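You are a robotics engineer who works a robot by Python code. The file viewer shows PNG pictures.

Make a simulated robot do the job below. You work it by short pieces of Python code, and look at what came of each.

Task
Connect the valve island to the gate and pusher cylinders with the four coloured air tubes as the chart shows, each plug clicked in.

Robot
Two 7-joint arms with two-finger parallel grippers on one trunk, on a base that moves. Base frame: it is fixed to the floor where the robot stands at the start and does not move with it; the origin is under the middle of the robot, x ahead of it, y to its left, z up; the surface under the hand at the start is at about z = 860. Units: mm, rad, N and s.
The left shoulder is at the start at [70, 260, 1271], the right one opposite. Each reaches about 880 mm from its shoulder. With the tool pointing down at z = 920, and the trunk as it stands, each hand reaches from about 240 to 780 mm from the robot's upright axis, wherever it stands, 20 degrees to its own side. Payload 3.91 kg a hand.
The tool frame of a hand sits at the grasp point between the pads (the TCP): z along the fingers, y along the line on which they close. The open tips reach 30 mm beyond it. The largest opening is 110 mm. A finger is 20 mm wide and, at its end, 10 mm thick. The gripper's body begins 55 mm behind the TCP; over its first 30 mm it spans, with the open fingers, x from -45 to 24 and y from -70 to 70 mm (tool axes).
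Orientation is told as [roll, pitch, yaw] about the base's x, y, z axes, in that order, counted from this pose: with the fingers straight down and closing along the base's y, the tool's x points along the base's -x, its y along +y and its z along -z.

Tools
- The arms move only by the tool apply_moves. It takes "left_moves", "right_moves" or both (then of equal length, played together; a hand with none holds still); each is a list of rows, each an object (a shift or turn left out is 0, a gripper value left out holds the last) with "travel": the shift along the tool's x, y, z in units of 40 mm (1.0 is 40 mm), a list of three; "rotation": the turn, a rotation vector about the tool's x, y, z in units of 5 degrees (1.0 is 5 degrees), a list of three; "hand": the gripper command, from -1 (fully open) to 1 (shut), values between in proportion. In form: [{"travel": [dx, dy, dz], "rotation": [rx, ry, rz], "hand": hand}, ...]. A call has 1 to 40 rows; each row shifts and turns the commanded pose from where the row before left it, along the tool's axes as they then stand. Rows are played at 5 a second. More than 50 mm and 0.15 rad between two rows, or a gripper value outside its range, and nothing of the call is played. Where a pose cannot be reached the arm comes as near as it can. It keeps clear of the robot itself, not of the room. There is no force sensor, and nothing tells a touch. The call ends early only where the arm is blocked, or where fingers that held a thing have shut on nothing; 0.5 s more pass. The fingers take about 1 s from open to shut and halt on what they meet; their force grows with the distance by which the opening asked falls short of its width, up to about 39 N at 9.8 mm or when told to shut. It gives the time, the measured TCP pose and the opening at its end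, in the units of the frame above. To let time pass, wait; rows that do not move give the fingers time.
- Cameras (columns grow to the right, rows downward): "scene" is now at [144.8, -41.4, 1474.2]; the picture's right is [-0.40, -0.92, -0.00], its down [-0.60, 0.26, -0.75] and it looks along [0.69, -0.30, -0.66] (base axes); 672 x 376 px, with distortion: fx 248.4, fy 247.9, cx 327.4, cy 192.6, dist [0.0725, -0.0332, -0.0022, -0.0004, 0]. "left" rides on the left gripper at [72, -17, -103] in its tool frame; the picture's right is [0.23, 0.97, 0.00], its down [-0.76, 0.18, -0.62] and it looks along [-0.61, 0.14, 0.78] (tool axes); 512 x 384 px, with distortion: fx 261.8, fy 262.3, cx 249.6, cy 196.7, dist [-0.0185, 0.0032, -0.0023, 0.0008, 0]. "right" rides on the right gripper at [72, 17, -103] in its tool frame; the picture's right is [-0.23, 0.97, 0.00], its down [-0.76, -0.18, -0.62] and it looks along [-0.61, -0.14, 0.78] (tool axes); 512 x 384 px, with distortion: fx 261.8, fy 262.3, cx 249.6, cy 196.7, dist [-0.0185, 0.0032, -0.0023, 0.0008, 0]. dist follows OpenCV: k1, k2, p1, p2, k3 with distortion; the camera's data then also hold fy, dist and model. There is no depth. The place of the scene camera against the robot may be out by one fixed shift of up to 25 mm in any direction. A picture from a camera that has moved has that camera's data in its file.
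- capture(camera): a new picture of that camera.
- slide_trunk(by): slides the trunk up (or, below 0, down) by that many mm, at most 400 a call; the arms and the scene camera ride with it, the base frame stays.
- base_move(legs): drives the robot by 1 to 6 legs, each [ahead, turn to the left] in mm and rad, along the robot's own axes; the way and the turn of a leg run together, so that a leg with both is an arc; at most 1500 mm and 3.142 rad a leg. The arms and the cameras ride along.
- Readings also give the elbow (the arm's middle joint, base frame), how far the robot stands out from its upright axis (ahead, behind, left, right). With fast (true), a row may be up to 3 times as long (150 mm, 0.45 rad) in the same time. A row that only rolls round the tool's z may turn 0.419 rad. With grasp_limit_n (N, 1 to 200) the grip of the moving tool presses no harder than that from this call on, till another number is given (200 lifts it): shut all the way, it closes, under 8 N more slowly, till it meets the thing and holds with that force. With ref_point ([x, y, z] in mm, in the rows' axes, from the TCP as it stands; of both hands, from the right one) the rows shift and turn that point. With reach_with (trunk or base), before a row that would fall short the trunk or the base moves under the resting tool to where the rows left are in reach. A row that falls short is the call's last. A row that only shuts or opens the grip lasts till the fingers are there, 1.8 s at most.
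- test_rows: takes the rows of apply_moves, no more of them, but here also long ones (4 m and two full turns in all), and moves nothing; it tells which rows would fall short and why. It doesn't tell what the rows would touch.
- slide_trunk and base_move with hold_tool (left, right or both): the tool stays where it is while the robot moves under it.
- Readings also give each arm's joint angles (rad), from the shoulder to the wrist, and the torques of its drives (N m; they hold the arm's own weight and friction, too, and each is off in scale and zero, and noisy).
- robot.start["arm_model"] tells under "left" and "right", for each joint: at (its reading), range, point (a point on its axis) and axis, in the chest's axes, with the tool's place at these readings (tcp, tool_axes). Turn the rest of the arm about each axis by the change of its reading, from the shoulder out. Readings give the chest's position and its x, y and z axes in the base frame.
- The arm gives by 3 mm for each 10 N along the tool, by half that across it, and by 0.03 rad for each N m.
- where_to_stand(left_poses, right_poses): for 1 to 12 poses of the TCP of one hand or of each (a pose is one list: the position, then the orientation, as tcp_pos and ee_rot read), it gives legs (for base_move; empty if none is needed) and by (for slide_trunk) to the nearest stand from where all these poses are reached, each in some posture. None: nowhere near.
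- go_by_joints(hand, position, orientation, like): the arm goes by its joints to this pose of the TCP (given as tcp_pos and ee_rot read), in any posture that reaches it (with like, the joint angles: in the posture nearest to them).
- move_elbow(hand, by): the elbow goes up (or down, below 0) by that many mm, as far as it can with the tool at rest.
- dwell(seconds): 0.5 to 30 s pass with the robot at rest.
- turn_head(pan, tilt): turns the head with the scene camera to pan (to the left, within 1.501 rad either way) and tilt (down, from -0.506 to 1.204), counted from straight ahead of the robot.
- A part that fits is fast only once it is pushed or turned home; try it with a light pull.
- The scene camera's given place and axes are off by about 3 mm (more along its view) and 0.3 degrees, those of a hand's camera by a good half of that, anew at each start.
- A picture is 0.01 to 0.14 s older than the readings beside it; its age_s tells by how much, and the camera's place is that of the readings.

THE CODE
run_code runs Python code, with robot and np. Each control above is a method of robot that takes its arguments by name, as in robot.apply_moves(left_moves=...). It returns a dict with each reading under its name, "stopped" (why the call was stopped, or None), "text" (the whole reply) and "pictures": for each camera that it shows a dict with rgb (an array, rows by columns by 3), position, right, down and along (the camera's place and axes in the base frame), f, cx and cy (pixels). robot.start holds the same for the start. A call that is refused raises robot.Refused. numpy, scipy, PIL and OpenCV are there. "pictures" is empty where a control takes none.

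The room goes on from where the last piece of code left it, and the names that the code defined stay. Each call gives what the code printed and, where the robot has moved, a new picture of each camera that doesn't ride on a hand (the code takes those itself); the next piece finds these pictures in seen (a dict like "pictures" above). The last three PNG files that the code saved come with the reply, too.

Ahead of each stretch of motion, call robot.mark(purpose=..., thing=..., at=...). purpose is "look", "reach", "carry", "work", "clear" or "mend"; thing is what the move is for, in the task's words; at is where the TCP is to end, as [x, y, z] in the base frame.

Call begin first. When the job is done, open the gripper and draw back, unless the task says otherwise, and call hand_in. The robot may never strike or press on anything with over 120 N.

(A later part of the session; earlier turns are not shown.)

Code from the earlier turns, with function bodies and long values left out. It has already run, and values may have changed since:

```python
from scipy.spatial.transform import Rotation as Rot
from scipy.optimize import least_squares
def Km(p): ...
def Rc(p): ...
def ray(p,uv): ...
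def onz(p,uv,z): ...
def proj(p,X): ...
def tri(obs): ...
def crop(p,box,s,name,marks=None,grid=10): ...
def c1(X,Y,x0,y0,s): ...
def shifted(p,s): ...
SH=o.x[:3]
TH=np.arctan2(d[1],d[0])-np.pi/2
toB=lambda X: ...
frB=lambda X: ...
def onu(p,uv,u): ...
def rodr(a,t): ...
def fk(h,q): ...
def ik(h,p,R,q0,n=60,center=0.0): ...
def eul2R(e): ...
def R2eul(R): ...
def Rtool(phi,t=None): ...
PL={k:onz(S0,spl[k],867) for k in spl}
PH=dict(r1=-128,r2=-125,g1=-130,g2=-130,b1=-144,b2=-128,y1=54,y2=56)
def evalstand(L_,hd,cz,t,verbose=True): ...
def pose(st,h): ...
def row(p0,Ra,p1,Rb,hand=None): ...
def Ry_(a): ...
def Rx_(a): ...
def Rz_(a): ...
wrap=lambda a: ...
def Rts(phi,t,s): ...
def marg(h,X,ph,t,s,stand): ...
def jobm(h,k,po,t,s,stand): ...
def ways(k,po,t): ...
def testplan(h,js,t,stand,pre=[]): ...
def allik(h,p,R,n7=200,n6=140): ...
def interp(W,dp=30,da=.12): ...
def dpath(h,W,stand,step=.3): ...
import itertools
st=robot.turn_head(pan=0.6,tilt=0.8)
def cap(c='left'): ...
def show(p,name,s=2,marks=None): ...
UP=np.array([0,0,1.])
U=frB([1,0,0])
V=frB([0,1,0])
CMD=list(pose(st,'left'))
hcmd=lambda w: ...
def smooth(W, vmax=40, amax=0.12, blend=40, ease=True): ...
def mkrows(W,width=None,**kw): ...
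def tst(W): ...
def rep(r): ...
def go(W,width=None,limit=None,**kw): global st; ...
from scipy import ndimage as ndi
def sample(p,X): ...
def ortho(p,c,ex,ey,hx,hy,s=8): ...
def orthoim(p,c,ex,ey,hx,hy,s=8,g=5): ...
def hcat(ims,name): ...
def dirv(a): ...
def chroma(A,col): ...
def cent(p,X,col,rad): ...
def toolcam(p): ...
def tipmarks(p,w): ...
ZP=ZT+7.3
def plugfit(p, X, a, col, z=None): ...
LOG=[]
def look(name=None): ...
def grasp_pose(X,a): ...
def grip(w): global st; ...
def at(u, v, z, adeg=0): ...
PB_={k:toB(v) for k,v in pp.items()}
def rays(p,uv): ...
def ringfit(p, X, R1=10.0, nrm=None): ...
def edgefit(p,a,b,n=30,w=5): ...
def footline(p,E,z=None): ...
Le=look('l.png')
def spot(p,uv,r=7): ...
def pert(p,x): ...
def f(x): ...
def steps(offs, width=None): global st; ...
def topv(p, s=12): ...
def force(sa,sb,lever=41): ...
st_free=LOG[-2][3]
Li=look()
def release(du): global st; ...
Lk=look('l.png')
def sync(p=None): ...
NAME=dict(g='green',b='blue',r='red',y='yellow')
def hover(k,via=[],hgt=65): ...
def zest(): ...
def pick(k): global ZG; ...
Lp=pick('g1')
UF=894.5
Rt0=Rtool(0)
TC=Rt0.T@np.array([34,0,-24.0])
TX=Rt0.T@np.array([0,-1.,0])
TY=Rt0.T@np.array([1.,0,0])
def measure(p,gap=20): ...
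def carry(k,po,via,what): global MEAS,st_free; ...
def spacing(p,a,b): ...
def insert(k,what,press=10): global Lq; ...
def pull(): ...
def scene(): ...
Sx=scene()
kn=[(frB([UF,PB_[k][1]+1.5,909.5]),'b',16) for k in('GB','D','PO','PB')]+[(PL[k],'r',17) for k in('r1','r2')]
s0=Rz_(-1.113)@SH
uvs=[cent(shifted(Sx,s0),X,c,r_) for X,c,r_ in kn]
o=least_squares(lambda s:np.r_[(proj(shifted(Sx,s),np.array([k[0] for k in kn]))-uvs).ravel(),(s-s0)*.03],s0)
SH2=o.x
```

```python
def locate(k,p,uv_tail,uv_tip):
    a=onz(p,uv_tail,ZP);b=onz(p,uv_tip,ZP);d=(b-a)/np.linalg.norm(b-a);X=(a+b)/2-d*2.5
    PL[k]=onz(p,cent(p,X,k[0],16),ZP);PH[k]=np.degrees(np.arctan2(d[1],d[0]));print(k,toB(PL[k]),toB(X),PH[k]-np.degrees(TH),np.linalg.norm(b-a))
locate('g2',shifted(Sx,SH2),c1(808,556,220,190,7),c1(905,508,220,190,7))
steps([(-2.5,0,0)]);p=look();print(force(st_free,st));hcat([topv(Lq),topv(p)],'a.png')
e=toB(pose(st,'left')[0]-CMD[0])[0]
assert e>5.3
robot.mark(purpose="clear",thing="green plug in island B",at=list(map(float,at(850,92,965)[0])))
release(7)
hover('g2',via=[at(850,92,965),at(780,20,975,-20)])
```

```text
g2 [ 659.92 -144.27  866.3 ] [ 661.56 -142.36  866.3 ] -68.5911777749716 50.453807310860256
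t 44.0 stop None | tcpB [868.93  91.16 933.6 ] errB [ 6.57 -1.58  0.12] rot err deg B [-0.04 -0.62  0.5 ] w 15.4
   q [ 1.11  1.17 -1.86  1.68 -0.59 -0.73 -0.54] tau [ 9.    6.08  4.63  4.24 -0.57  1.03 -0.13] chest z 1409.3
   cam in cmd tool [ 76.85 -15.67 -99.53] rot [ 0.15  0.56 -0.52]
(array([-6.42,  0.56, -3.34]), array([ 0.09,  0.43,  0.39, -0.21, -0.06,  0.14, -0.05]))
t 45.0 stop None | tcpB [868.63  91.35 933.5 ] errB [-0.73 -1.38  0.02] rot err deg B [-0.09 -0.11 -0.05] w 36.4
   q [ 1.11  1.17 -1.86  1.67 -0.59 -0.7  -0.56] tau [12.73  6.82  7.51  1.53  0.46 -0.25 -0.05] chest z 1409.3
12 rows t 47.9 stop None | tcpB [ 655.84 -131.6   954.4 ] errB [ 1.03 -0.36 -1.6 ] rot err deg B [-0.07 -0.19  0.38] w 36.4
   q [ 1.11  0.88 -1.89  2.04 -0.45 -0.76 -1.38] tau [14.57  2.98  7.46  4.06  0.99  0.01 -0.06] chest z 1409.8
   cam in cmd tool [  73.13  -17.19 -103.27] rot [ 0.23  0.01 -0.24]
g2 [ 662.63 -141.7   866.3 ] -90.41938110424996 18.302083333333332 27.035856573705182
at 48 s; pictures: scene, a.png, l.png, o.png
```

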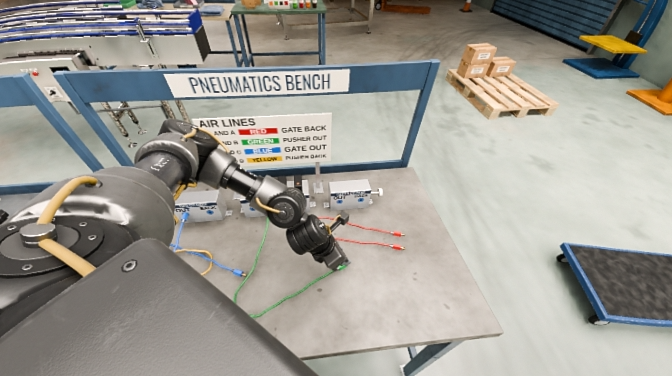

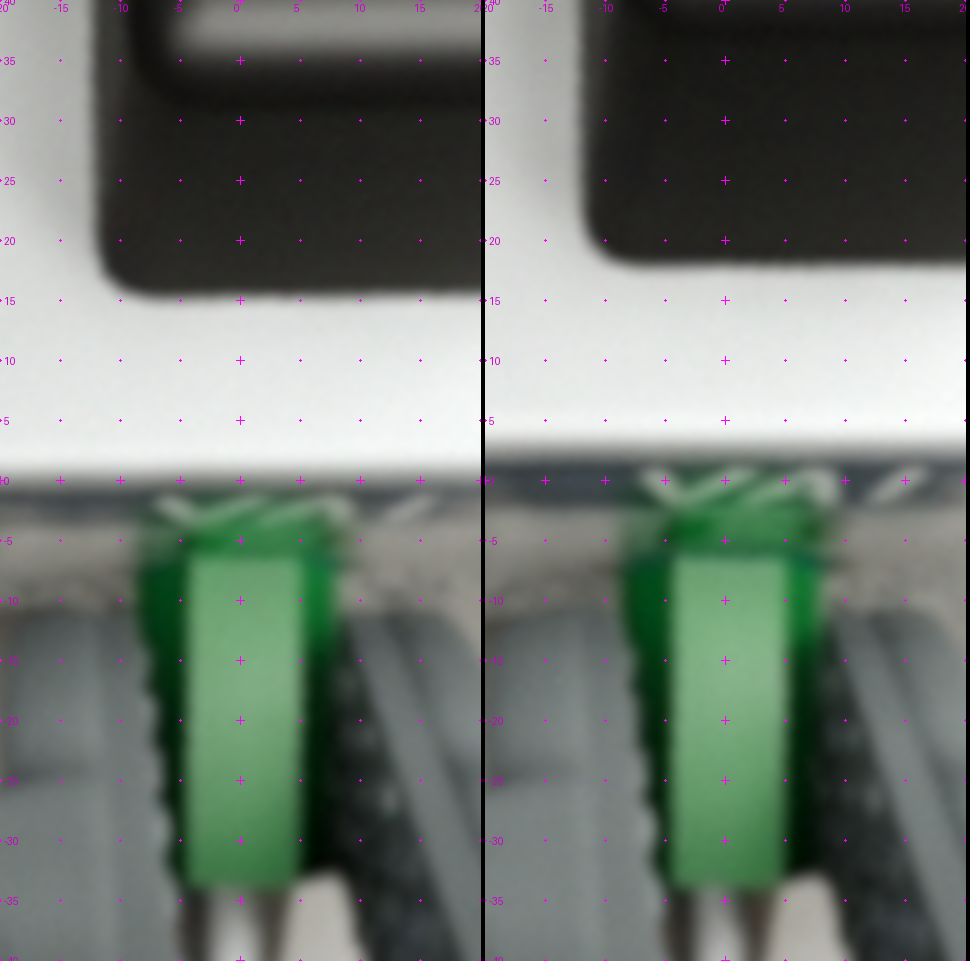

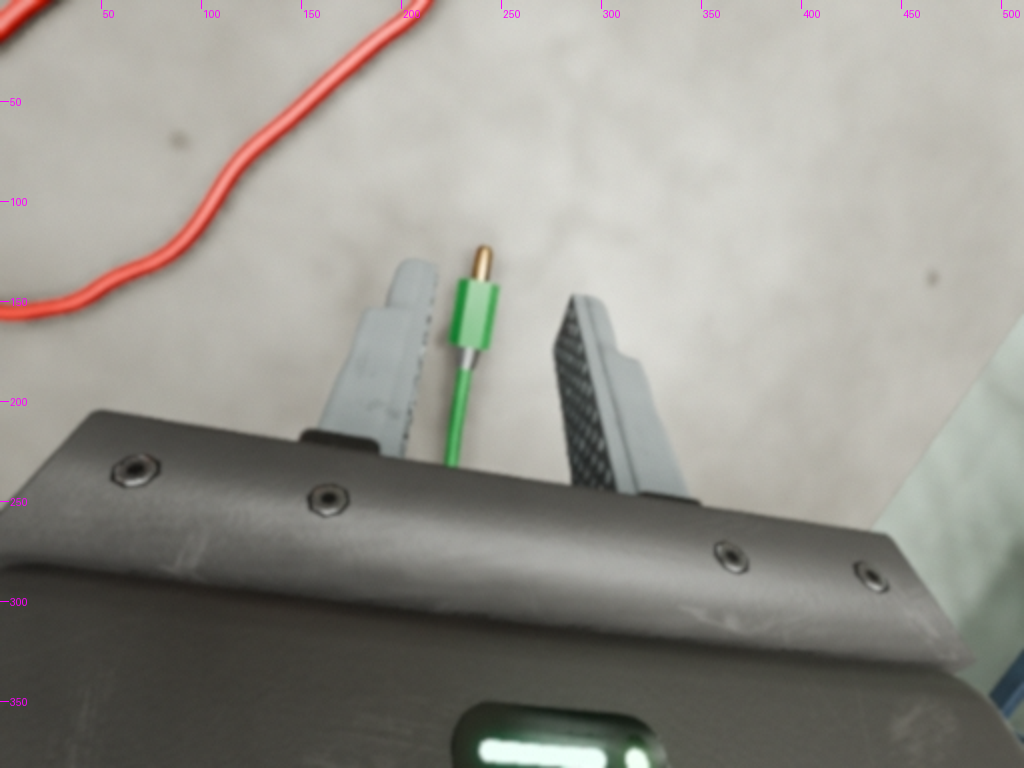

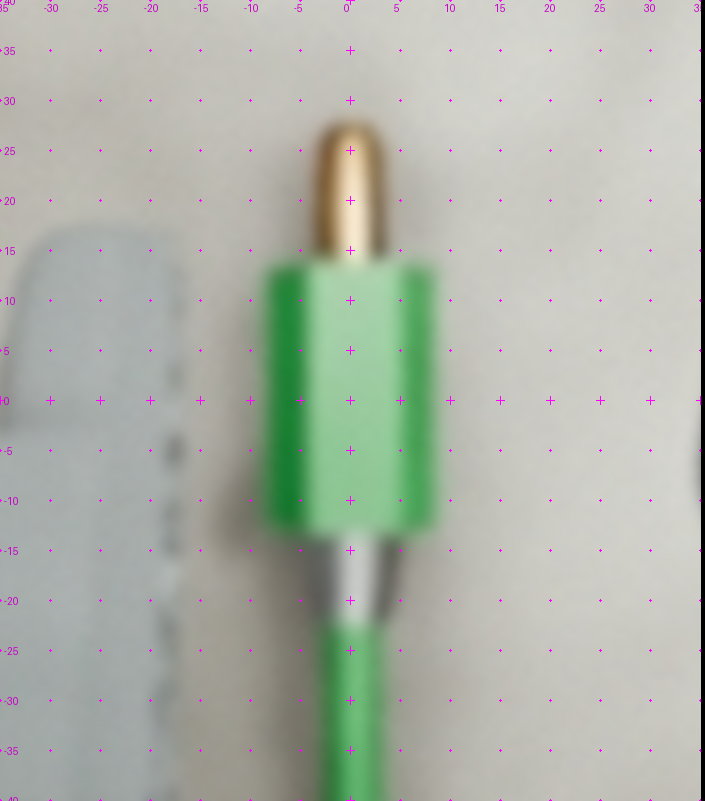

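```python
Lp=pick('g2')
assert 13<st['left_grip_width']<17
carry('g2','PO',[at(668,-144,912,-58),at(740,-162,930,-18),at(805,-167,914,0)],'pusher cylinder OUT')
print(spacing(LOG[-1][2],'PO','PB'))
```

```text
4 rows t 49.1 stop None | tcpB [ 658.83 -130.21  890.5 ] errB [ 1.35 -0.76 -0.5 ] rot err deg B [ 0.17  0.13 -0.11] w 36.4
   q [ 0.97  0.83 -1.9   1.86 -0.25 -0.71 -1.54] tau [13.61  3.94  6.33  3.67  0.75  0.16 -0.13] chest z 1409.8
t 49.9 stop None | tcpB [ 659.66 -129.85  890.9 ] errB [ 2.18 -0.41 -0.1 ] rot err deg B [ 0.17  0.13 -0.11] w 15.2
   q [ 0.97  0.83 -1.9   1.86 -0.25 -0.71 -1.54] tau [14.96  4.54  6.91  4.09  0.94  0.13 -0.1 ] chest z 1409.7
   cam in cmd tool [  72.6   -18.13 -103.35] rot [ 0.14 -0.28 -0.05]
[890.9  891.53 891.  ]
13 rows t 53.0 stop None | tcpB [ 831.55 -167.48  933.2 ] errB [-0.95  0.21 -0.3 ] rot err deg B [ 0.   -0.25  0.17] w 15.2
   q [ 1.11  0.54 -1.59  1.31 -1.1  -0.83 -0.21] tau [21.32  2.08  7.39  2.47  0.29 -0.48 -0.12] chest z 1409.2
   cam in cmd tool [  70.05  -16.63 -102.51] rot [ 0.13  0.13 -0.14]
[933.2  931.96 933.5 ] want 934.0417885201605
port x -1.20 y 32.71 width 18.77 | stem x -0.50 width 6.50 tip 6.38
(np.float64(-0.7048900682335102), np.float64(26.33489385898408)) [ 831.6  -167.87  932.77] [ 0.01 -0.13  0.12]
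80.92417929868805
at 53 s; pictures: scene, l.png, o.png
```

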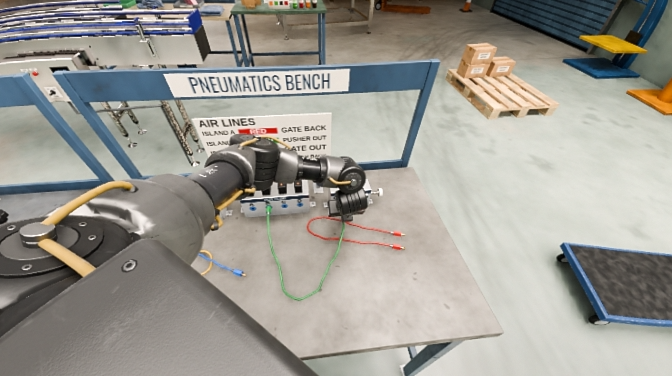

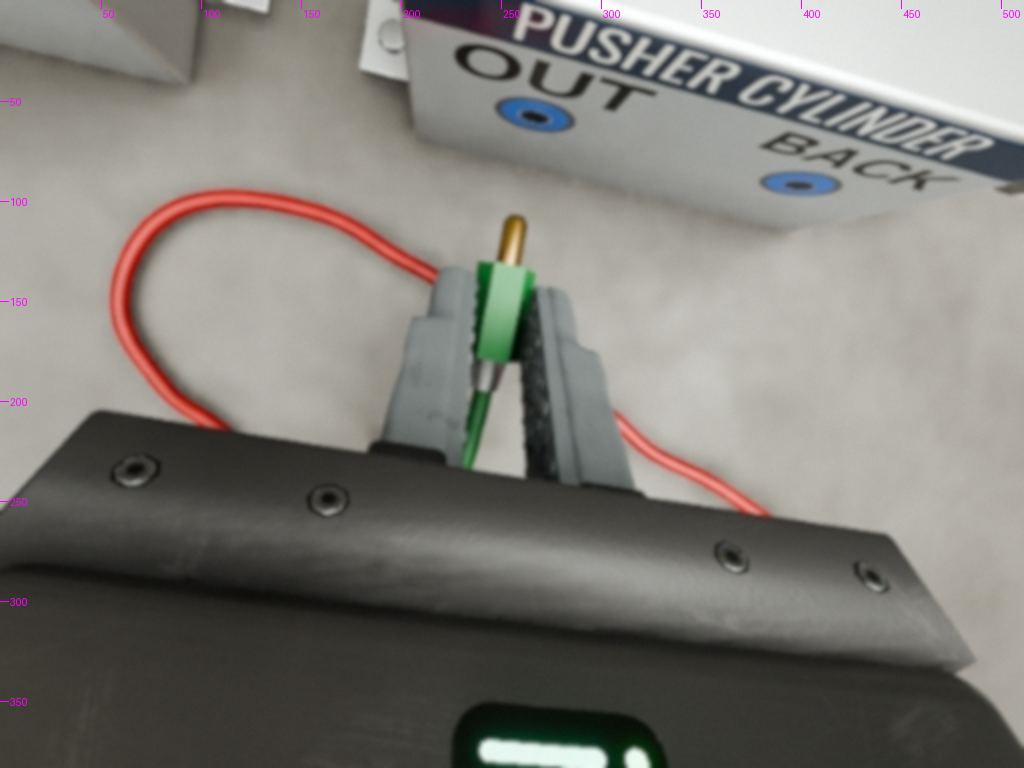

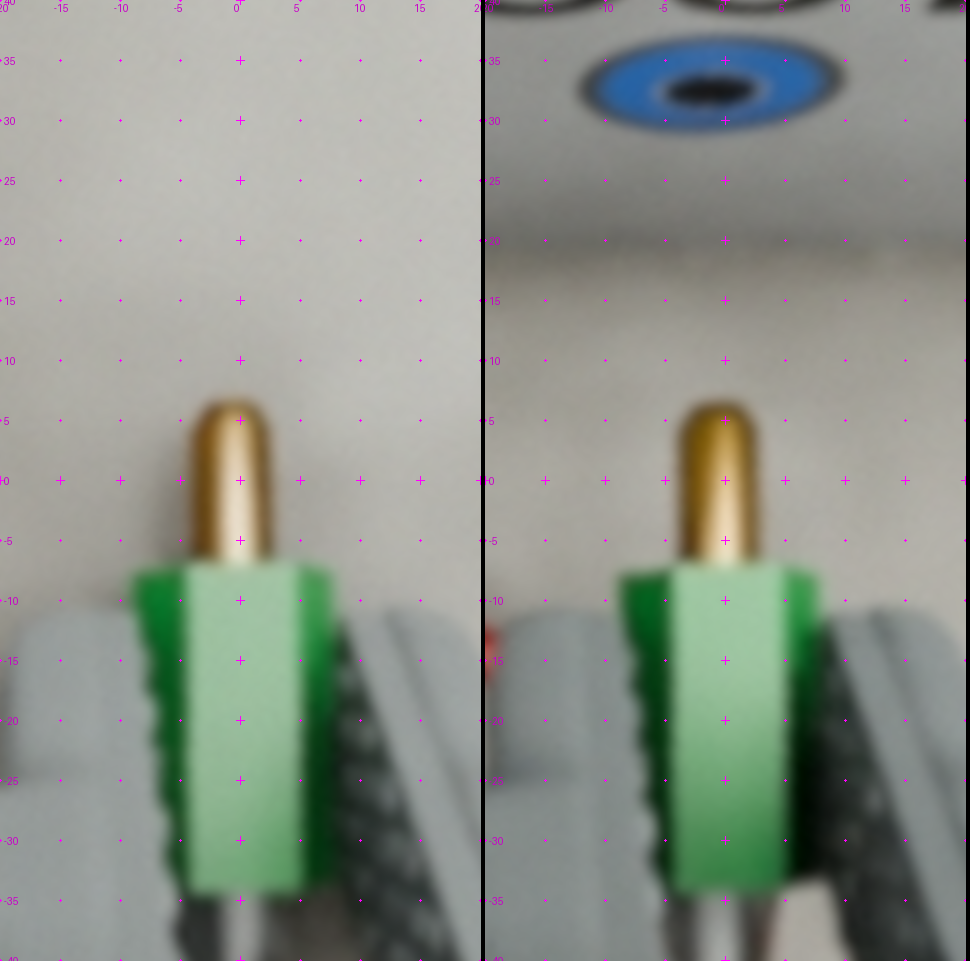

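```python
def pull():
    steps([(-7,0,-.3),(-13,0,-.5),(-17,0,-.5)])
    p=look();print(force(st_free,st));hcat([topv(Lq),topv(p)],'o.png')
def seat(k,what):
    insert(k,what)
    e=toB(pose(st,'left')[0]-CMD[0])[0]
    if -12.5<e<-8: pull()
ZG-=.4
seat('g2','pusher cylinder OUT')
```

```text
dv,dz 0.7048900682335102 0.8733239685974468
t 55.5 stop None | tcpB [ 871.13 -167.14  933.5 ] errB [-10.81   0.03  -0.64] rot err deg B [ 0.19  1.08 -0.23] w 15.2
   q [ 1.14  0.53 -1.61  1.14 -1.   -0.7  -0.38] tau [32.02  8.48  9.27 -3.82  2.59 -3.88 -0.17] chest z 1410.0
   cam in cmd tool [  65.71  -15.86 -105.3 ] rot [ 0.07 -1.07  0.31]
(array([20.88, -2.98,  1.4 ]), array([ 0.96, -0.21, -0.13, -0.72, -0.07,  0.22,  0.02]))
t 56.4 stop None | tcpB [ 871.71 -167.21  933.2 ] errB [ 6.77 -0.05 -0.44] rot err deg B [-0.06 -0.53  0.2 ] w 15.2
   q [ 1.13  0.54 -1.61  1.19 -1.   -0.76 -0.34] tau [18.2  -1.62  6.5   4.85 -0.22  1.15 -0.04] chest z 1409.8
   cam in cmd tool [ 76.25 -16.85 -99.99] rot [ 0.02  0.48 -0.25]
(array([-7.88, -0.39, -1.2 ]), array([ 0.47, -0.2 , -0.34, -0.15,  0.  ,  0.06,  0.09]))
at 56 s; pictures: scene, o.png
```

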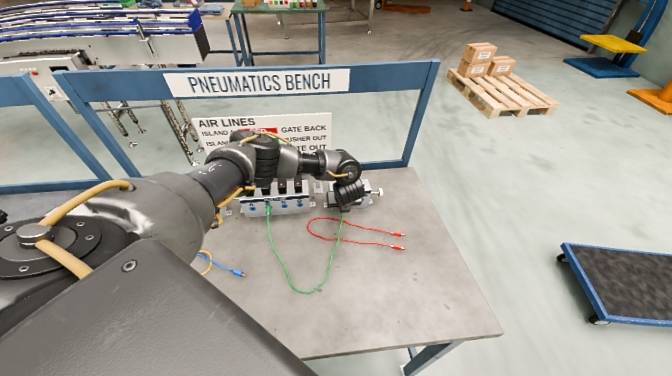

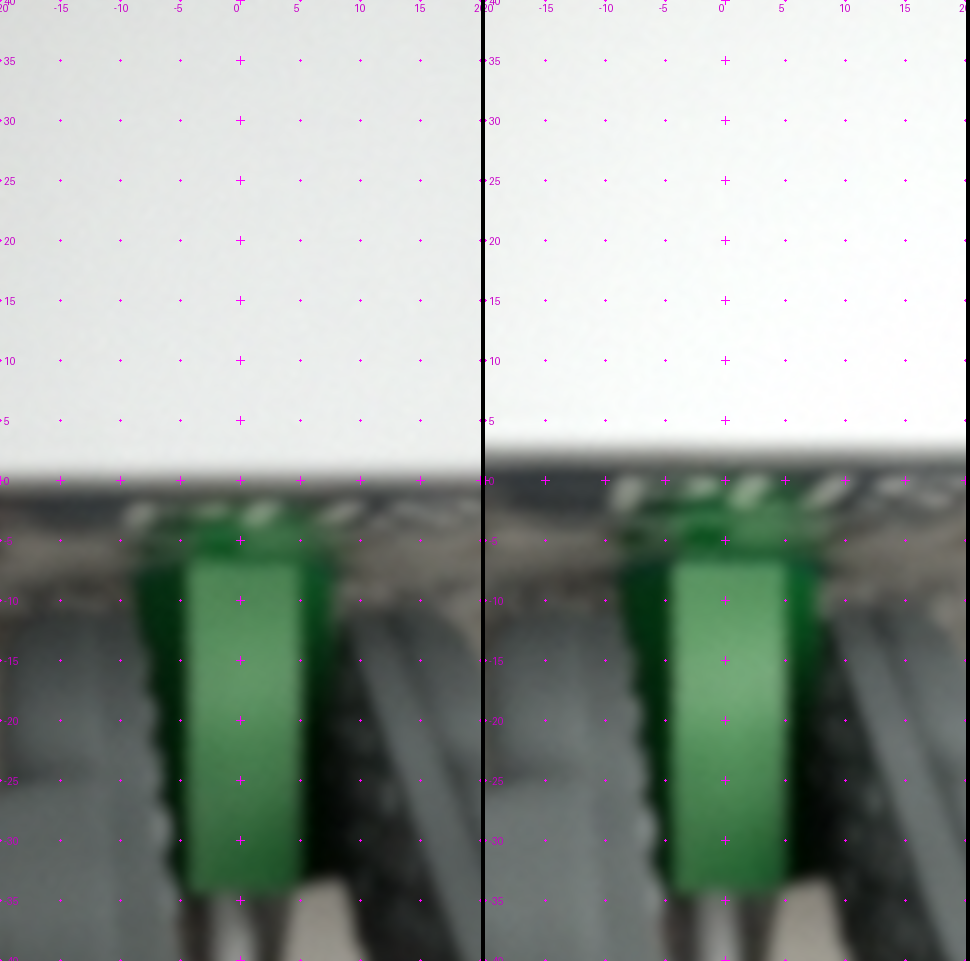

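```python
hcat([orthoim(Lk,frB([750,400,863]),-V,U,260,160,3,20)],'o.png')
print(toB(onz(Lk,(20,140),ZP)),toB(onz(Lk,(18,186),ZP)))
via=[at(850,-167,965),at(790,-60,1010,12),at(770,400,1010,62)]
G=grasp_pose(PL['y1'],np.radians(PH['y1']))
cy=[at(795,570,930,76),at(700,450,1060,70),at(700,230,1060,55),at(760,-60,990,25),at(775,-225,945,3),at(810,-248,913,0),at(884,-248,909)]
print(tst(via+[(G[0]+UP*65,G[1]),G]+cy))
```

```text
[790.78 550.48 866.3 ] [741.35 561.84 866.3 ]
left hand would fall short: row 9, 10, 11, 12 (row 9: joint 1, 2 at its end (1 is at the shoulder); short by 237.0 mm and 0.419 rad; another posture of the arm reaches the last pose; with reach_with the robot looks for a place from which the rows are in reach)
at 56 s; pictures: scene, o.png
```

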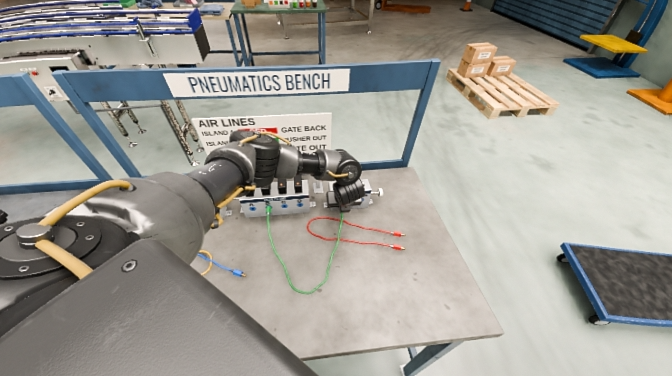

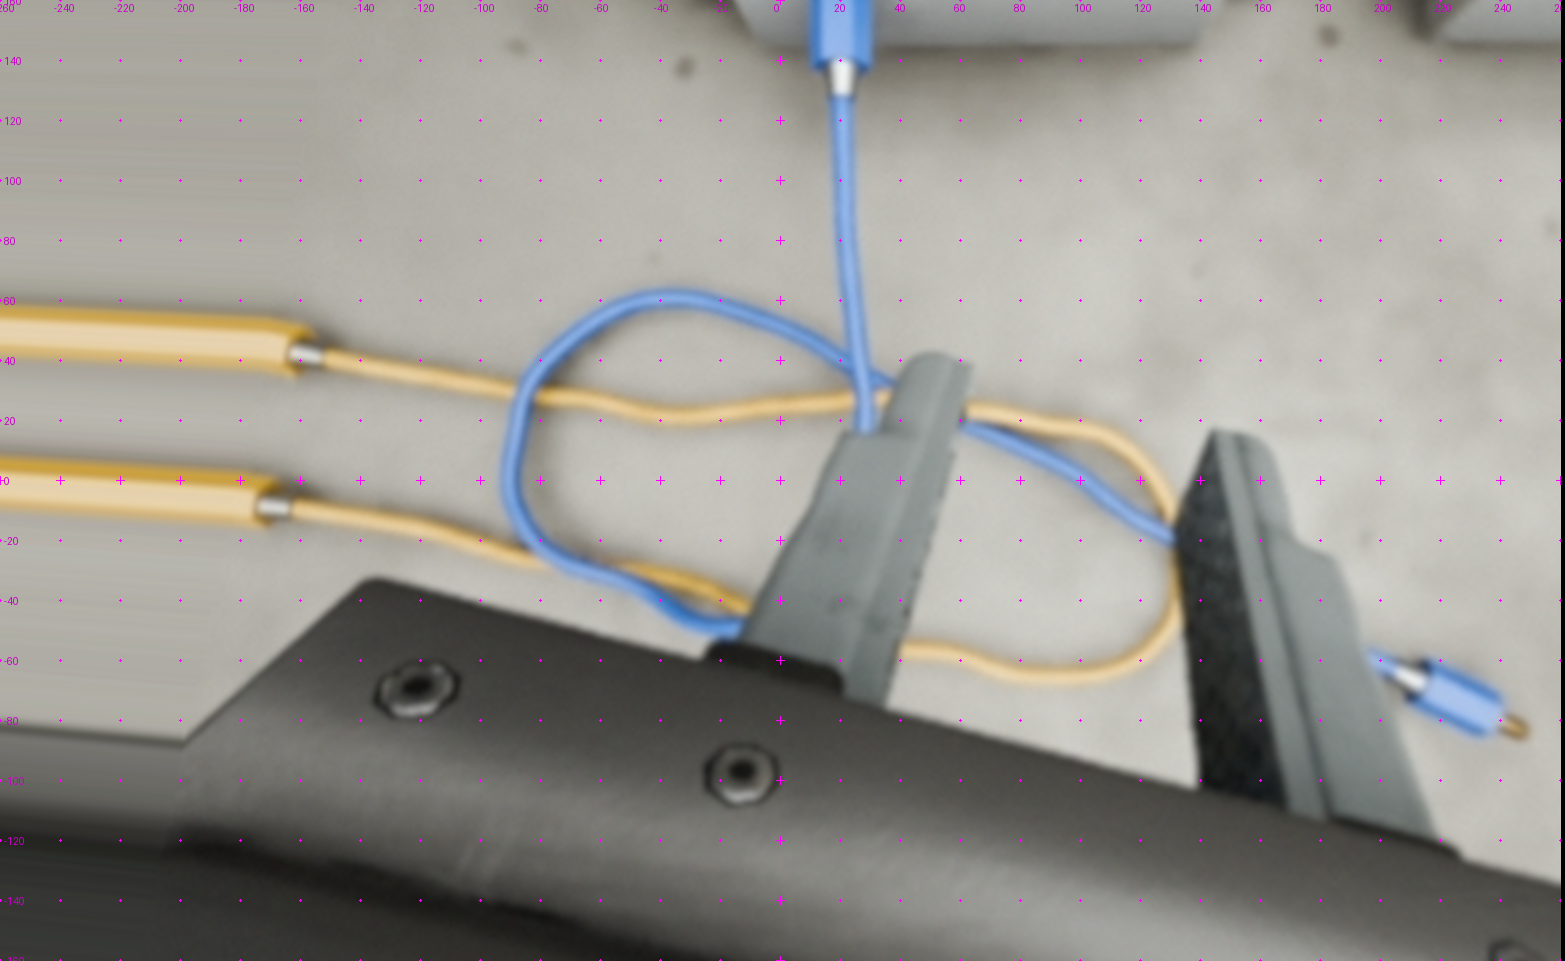

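```python
G=grasp_pose(PL['y1'],np.radians(PH['y1']))
end=[at(775,-10,945,3),at(810,-22,913,0),at(884,-22,909)]
vias=dict(a=[at(850,-167,965),at(790,-60,1000,12),at(770,400,1000,62)],b=[at(850,-167,965),at(800,-60,975,30),at(800,300,975,77)])
cys=dict(
 a=[at(790,570,920,76),at(660,490,990,75),at(630,340,1010,65),at(750,170,1020,45)],
 b=[at(790,570,920,76),at(660,490,970,85),at(630,340,990,85),at(760,170,1000,60)],
 c=[at(790,570,920,76),at(680,490,980,70),at(660,340,1000,55),at(760,170,1000,35)],
 d=[at(790,570,920,76),at(760,400,1020,65),at(770,170,1020,35)])
for kv in vias:
    for kc in cys: print(kv,kc,tst(vias[kv]+[(G[0]+UP*65,G[1]),G]+cys[kc]+end)[:160])
stand=(*toB([135,-85,0])[:2],-1.113-TH,1410);print(stand)
for kc in cys:
    m,qs,es=dpath('left',[G]+cys[kc]+end,stand,.35);print(kc,m,None if qs is None else qs[::8])
```

```text
a a left hand would fall short: row 9 (row 9: joint 6 at its end (1 is at the shoulder); short by 41.0 mm and 0.07 rad; another posture of the arm reaches the last 
a b every row is in reach
a c every row is in reach
a d every row is in reach
b a left hand would fall short: row 9 (row 9: joint 5, 6 at its end (1 is at the shoulder); short by 42.0 mm and 0.07 rad; another posture of the arm reaches the la
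b b every row is in reach
b c every row is in reach
b d every row is in reach
(np.float64(157.5854761141839), np.float64(-24.835815224509304), np.float64(-0.7073948653138216), 1410)
a 0.0385011694697151 [[ 0.58  0.67  1.92  0.87  0.79 -0.45  2.36]
 [ 1.11  0.58  2.06  1.97  0.96 -0.68  1.26]
 [ 1.32  0.08  2.07  2.39  0.87 -0.82  1.16]
 [ 1.61 -0.23  2.45  2.18  0.23 -0.65  1.28]
 [ 1.48 -0.19  2.45  1.68  0.25 -0.51  0.98]]
b 0.03850116946971499 [[ 0.58  0.67  1.92  0.87  0.79 -0.45  2.36]
 [ 1.03  0.51  2.04  1.88  0.94 -0.58  1.58]
 [ 0.99 -0.1   1.69  2.26  1.22 -0.56  1.7 ]
 [ 1.58 -0.25  2.39  2.11  0.26 -0.47  1.52]
 [ 1.43 -0.34  2.38  1.84  0.27 -0.63  1.1 ]]
c 0 None
d 0.08267275798764429 [[-0.28  0.67  0.97  0.98 -0.32 -1.13 -1.7 ]
 [-0.25  0.38  0.99  1.92 -0.   -1.78 -2.19]
 [-0.23  0.44  0.4   2.23  0.07 -1.92 -2.1 ]
 [ 0.04  0.58 -0.46  2.    0.66 -1.62 -2.49]]
at 56 s; pictures: scene
```

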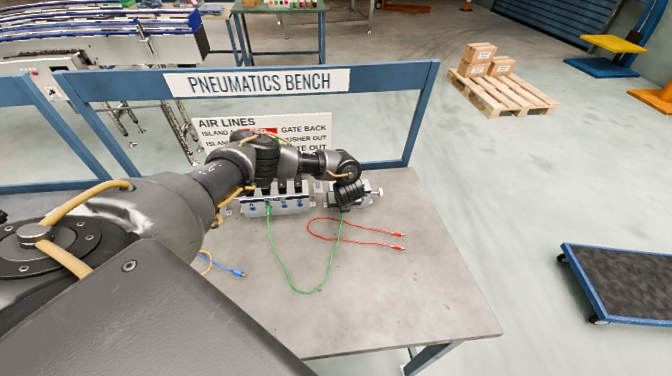

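```python
robot.mark(purpose="clear",thing="green plug in pusher cylinder OUT",at=list(map(float,vias['a'][0][0])))
release(7)
hover('y1',via=vias['a'])
G=grasp_pose(PL['y1'],np.radians(PH['y1']))
for kc in cys: print(kc,tst([G]+cys[kc]+end)[:160])
```

```text
t 57.2 stop None | tcpB [ 872.2  -167.87  934.3 ] errB [ 0.27 -0.71  0.66] rot err deg B [-0.06 -0.01 -0.38] w 36.2
   q [ 1.14  0.54 -1.61  1.17 -0.99 -0.74 -0.36] tau [21.75  2.1   7.39  1.83  0.28 -0.31 -0.1 ] chest z 1410.2
20 rows t 61.6 stop None | tcpB [799.62 565.82 955.1 ] errB [ 2.38  1.58 -0.9 ] rot err deg B [-0.36  0.13 -0.19] w 36.2
   q [ 1.09  1.55 -2.28  1.16 -0.58 -0.12  0.32] tau [ 2.68 10.29  2.78 -2.8  -0.23 -0.36 -0.03] chest z 1410.1
   cam in cmd tool [  74.31  -14.1  -101.44] rot [ 0.03 -0.39  0.13]
y1 [795.42 569.81 866.3 ] 54.45921692482352 18.75347222222222 27.40492501388632
a left hand would fall short: row 5, 6, 7, 8 (row 5: joint 1 at its end (1 is at the shoulder); short by 193.0 mm and 0.332 rad; another posture of the arm reache
b every row is in reach
c every row is in reach
d every row is in reach
at 62 s; pictures: scene, l.png, o.png
```

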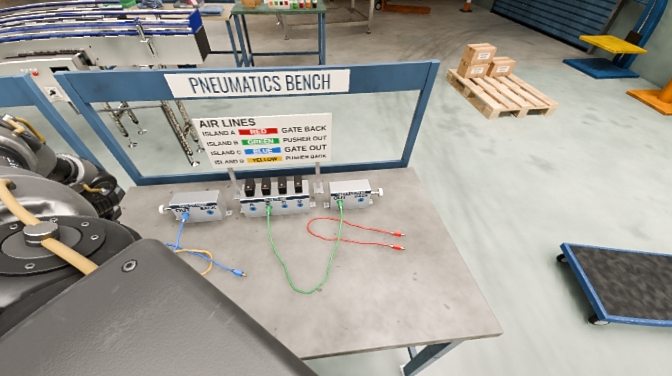

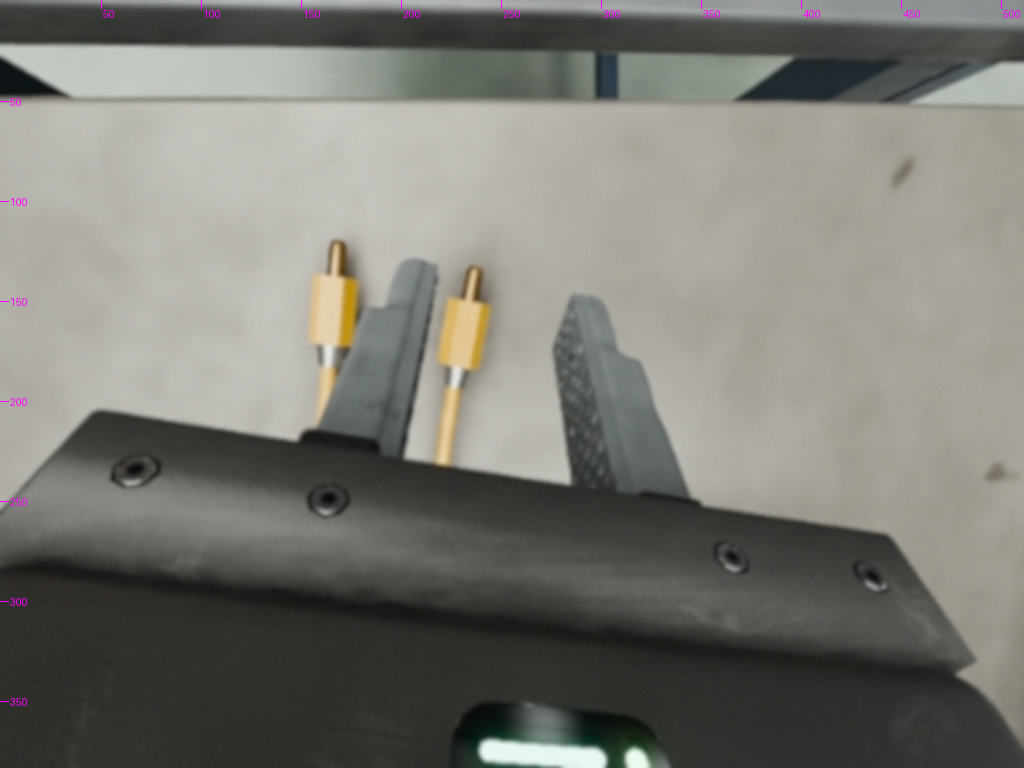

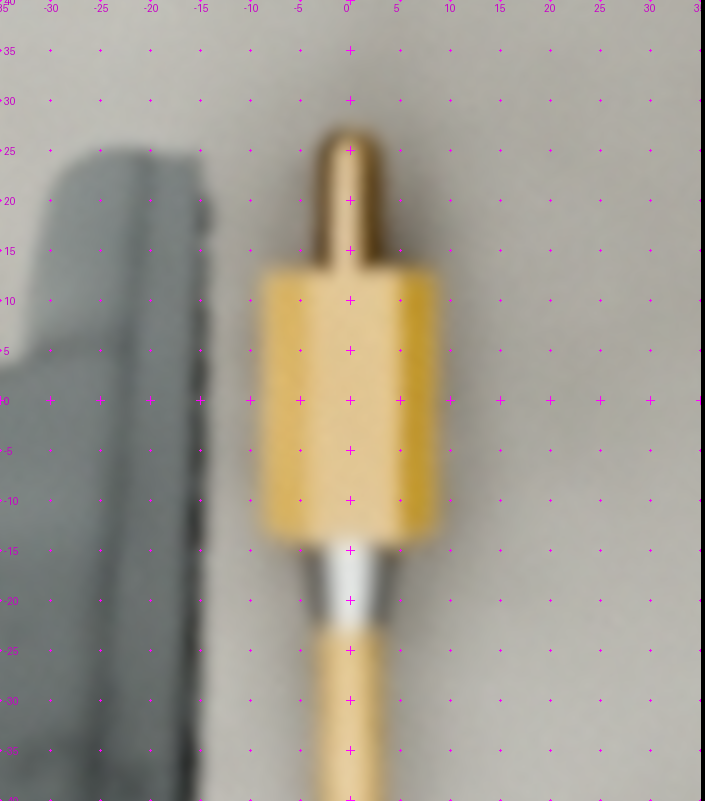

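```python
PL['y1']=PL['y1']-dirv(np.radians(PH['y1']))*1.0
Lp=pick('y1');sync()
assert 13<st['left_grip_width']<17
cy=[at(788,566,920,77),at(660,490,970,85),at(630,340,990,85),at(760,170,1000,60)]
t=tst(cy+end);print(t);assert 'every' in t
robot.mark(purpose="carry",thing="yellow air tube plug to island D",at=list(map(float,at(UF-13,-22,909)[0])))
go(cy,vmax=38,blend=40)
p=look('l.png');print(tst(end))
```

```text
4 rows t 62.8 stop None | tcpB [793.33 555.39 891.3 ] errB [ 0.95 -0.45  0.3 ] rot err deg B [0.27 0.04 0.06] w 36.2
   q [ 0.74  1.37 -2.16  1.02 -0.43 -0.07  0.5 ] tau [ 3.61 16.76  0.98 -3.11 -0.4  -0.29 -0.02] chest z 1409.8
t 63.5 stop None | tcpB [792.05 556.58 890.7 ] errB [-0.32  0.74 -0.3 ] rot err deg B [ 0.27  0.04 -0.11] w 15.4
   q [ 0.74  1.37 -2.16  1.03 -0.43 -0.07  0.5 ] tau [ 4.61 17.39  1.42 -2.59 -0.52 -0.34 -0.11] chest z 1409.8
   cam in cmd tool [  70.83  -17.77 -103.56] rot [0.05 0.24 0.19]
[890.7  890.71 891.  ]
every row is in reach
17 rows t 68.2 stop None | tcpB [ 752.33  156.66 1024.6 ] errB [-0.67 -1.22  0.1 ] rot err deg B [-0.   -0.05 -0.03] w 15.4
   q [ 1.61  1.   -2.32  2.06 -1.44 -0.47  1.35] tau [14.05 -1.2   5.6   2.19 -0.78 -0.09 -0.04] chest z 1411.4
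   cam in cmd tool [  71.34  -18.04 -103.84] rot [-0.09  0.02  0.14]
every row is in reach
at 68 s; pictures: scene, o.png, l.png
```

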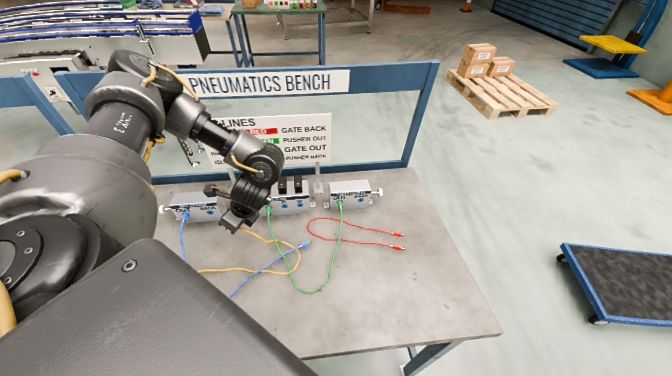

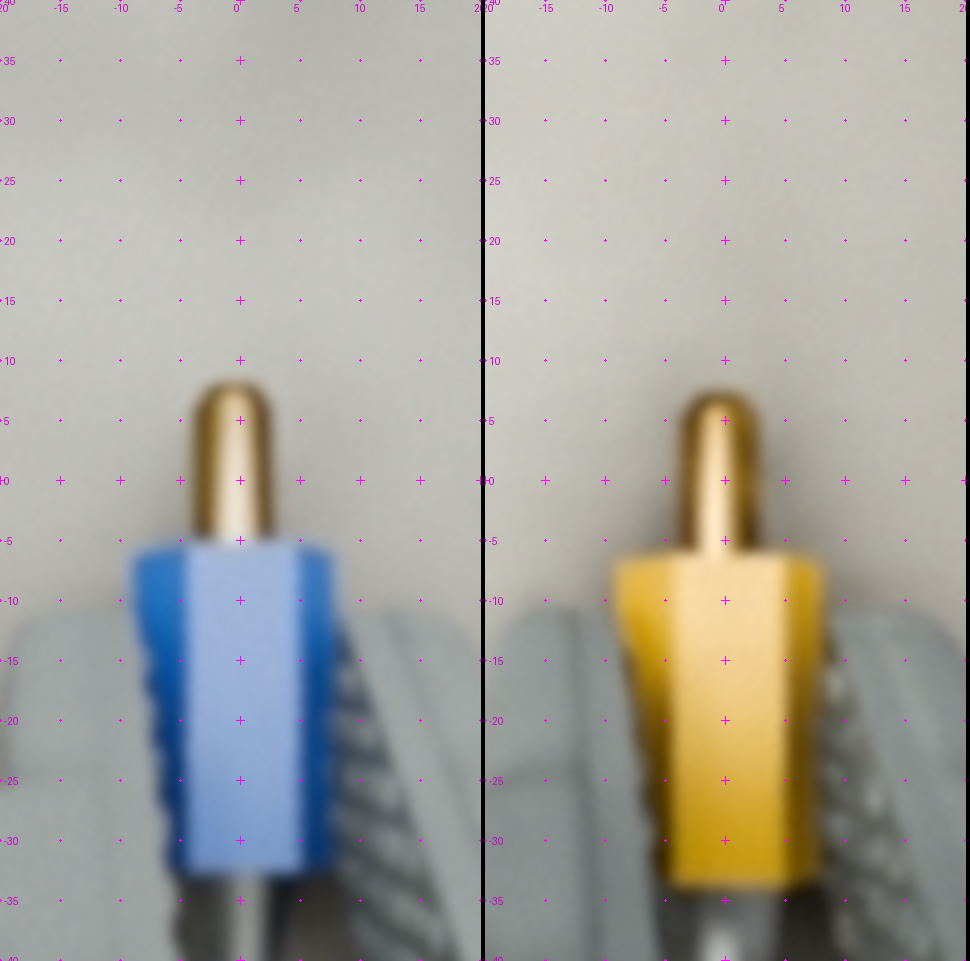

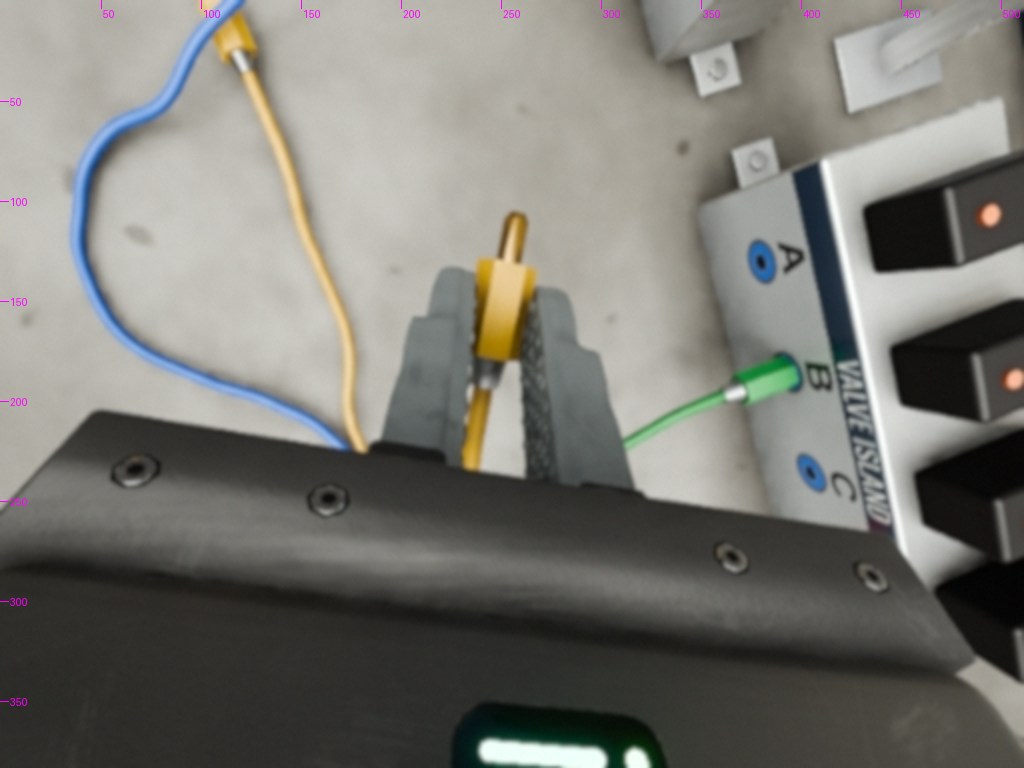

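```python
Sx=shifted(scene(),SH2)
acc=np.mean([cap('scene')['rgb'].astype(float) for i in range(4)],0).astype('uint8');Sx['rgb']=acc
crop(Sx,(170,195,350,310),9,'a.png')
print('y2',toB(onz(p,(114,12),ZP)),toB(onz(p,(123,36),ZP)),'b2',toB(onz(Sx,(304,245),ZP)))
for uv in[(200,271),(240,269),(256,272),(285,273),(298,258),(297,249),(280,258)]:print(uv,toB(onz(Sx,uv,863)))
```

```text
y2 [693.1  333.16 866.3 ] [692.91 311.23 866.3 ] b2 [750.69 -28.06 866.3 ]
(200, 271) [696.79 294.13 863.  ]
(240, 269) [688.77 173.93 863.  ]
(256, 272) [672.75 123.71 863.  ]
(285, 273) [658.96  34.62 863.  ]
(298, 258) [706.03  -6.55 863.  ]
(297, 249) [739.91  -4.01 863.  ]
(280, 258) [712.67  51.46 863.  ]
at 68 s; pictures: a.png
```

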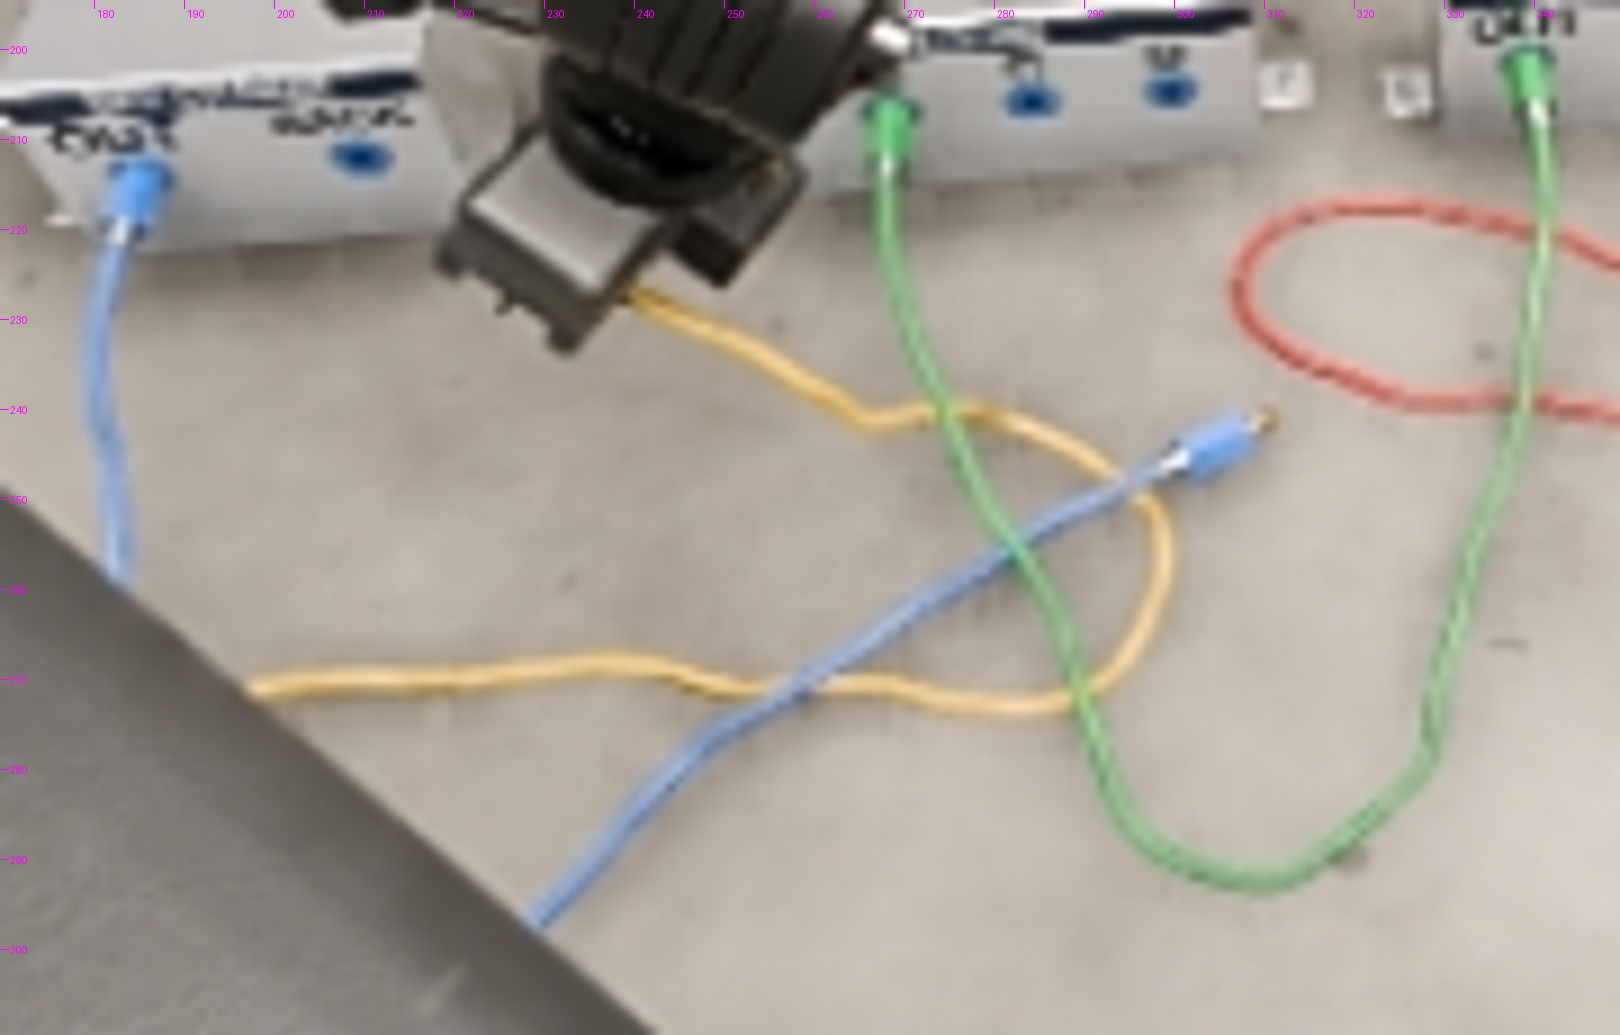

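```python
endPB=[at(740,-240,960,3),at(800,-248,915,0),at(884,-248,909)]
for nm,W in dict(a=[at(730,200,1190,50),at(700,-130,1130,20)],b=[at(760,200,1190,40),at(720,-130,1130,15)],c=[at(720,190,1200,30),at(700,-130,1130,10)],d=[at(760,190,1220,25),at(720,-130,1130,10)]).items():
    print(nm,tst(W+endPB)[:200])
```

```text
a left hand would fall short: row 1, 2 (row 1: joint 3, 5 at its end (1 is at the shoulder); short by 120.0 mm and 0.105 rad; another posture of the arm reaches the last pose; with reach_with the robot 
b left hand would fall short: row 1, 2 (row 1: joint 3, 5 at its end (1 is at the shoulder); short by 117.0 mm and 0.209 rad; another posture of the arm reaches the last pose; with reach_with the robot 
c left hand would fall short: row 1, 2 (row 1: joint 3, 5 at its end (1 is at the shoulder); short by 134.0 mm and 0.332 rad; another posture of the arm reaches the last pose; with reach_with the robot 
d left hand would fall short: row 1, 2 (row 1: joint 3, 5 at its end (1 is at the shoulder); short by 144.0 mm and 0.401 rad; another posture of the arm reaches the last pose; with reach_with the robot
at 68 s; pictures: scene
```

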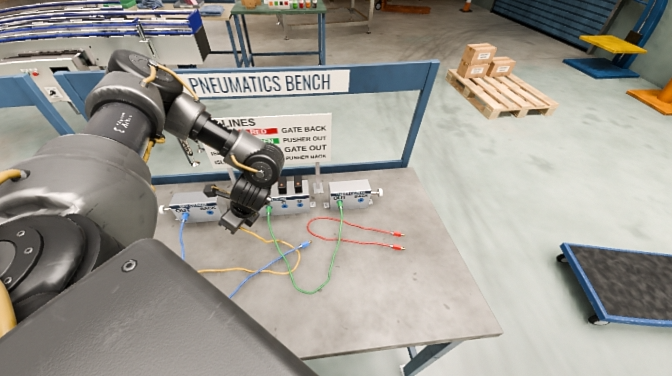

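```python
def att(u,v,z,adeg,t):
    R=Rtool(TH+np.radians(adeg),np.radians(t));return (frB([u,v,z])-R@(Rt0.T@np.array([14,0,-24.5])),R)
for u,hd,t in itertools.product((740,790),(25,10,-5),(30,50,65)):
    W=[att(u,200,1190,hd,t),att(720,-130,1130,0,min(t,45))]
    print(u,hd,t,tst(W+endPB)[:120])
```

```text
740 25 30 left hand would fall short: row 1, 2 (row 1: joint 3, 5 at its end (1 is at the shoulder); short by 124.0 mm and 0.384 r
740 25 50 left hand would fall short: row 1, 2 (row 1: joint 3, 5 at its end (1 is at the shoulder); short by 145.0 mm and 0.541 r
740 25 65 left hand would fall short: row 1, 2 (row 1: joint 3, 5 at its end (1 is at the shoulder); short by 151.0 mm and 0.698 r
740 10 30 left hand would fall short: row 1, 2 (row 1: joint 3, 5 at its end (1 is at the shoulder); short by 124.0 mm and 0.559 r
740 10 50 left hand would fall short: row 1, 2 (row 1: joint 3, 5 at its end (1 is at the shoulder); short by 147.0 mm and 0.716 r
740 10 65 left hand would fall short: row 1, 2 (row 1: joint 3, 5 at its end (1 is at the shoulder); short by 153.0 mm and 0.855 r
740 -5 30 left hand would fall short: row 1, 2 (row 1: joint 3, 5 at its end (1 is at the shoulder); short by 124.0 mm and 0.698 r
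740 -5 50 left hand would fall short: row 1, 2 (row 1: joint 3, 5 at its end (1 is at the shoulder); short by 150.0 mm and 0.925 r
740 -5 65 left hand would fall short: row 1, 2 (row 1: joint 3, 5 at its end (1 is at the shoulder); short by 155.0 mm and 1.065 r
790 25 30 left hand would fall short: row 1, 2 (row 1: joint 3, 5 at its end (1 is at the shoulder); short by 111.0 mm and 0.349 r
790 25 50 left hand would fall short: row 1, 2 (row 1: joint 3, 5 at its end (1 is at the shoulder); short by 138.0 mm and 0.524 r
790 25 65 left hand would fall short: row 1, 2 (row 1: joint 3, 5 at its end (1 is at the shoulder); short by 145.0 mm and 0.698 r
790 10 30 left hand would fall short: row 1, 2 (row 1: joint 3, 5 at its end (1 is at the shoulder); short by 110.0 mm and 0.489 r
790 10 50 left hand would fall short: row 1, 2 (row 1: joint 3, 5 at its end (1 is at the shoulder); short by 141.0 mm and 0.698 r
790 10 65 left hand would fall short: row 1, 2 (row 1: joint 3, 5 at its end (1 is at the shoulder); short by 147.0 mm and 0.838 r
790 -5 30 left hand would fall short: row 1, 2 (row 1: joint 3, 5 at its end (1 is at the shoulder); short by 107.0 mm and 0.611 r
790 -5 50 left hand would fall short: row 1, 2 (row 1: joint 3, 5 at its end (1 is at the shoulder); short by 141.0 mm and 0.873 r
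790 -5 65 left hand would fall short: row 1, 2 (row 1: joint 3, 5 at its end (1 is at the shoulder); short by 149.0 mm and 1.03 ra
at 68 s; pictures: scene
```

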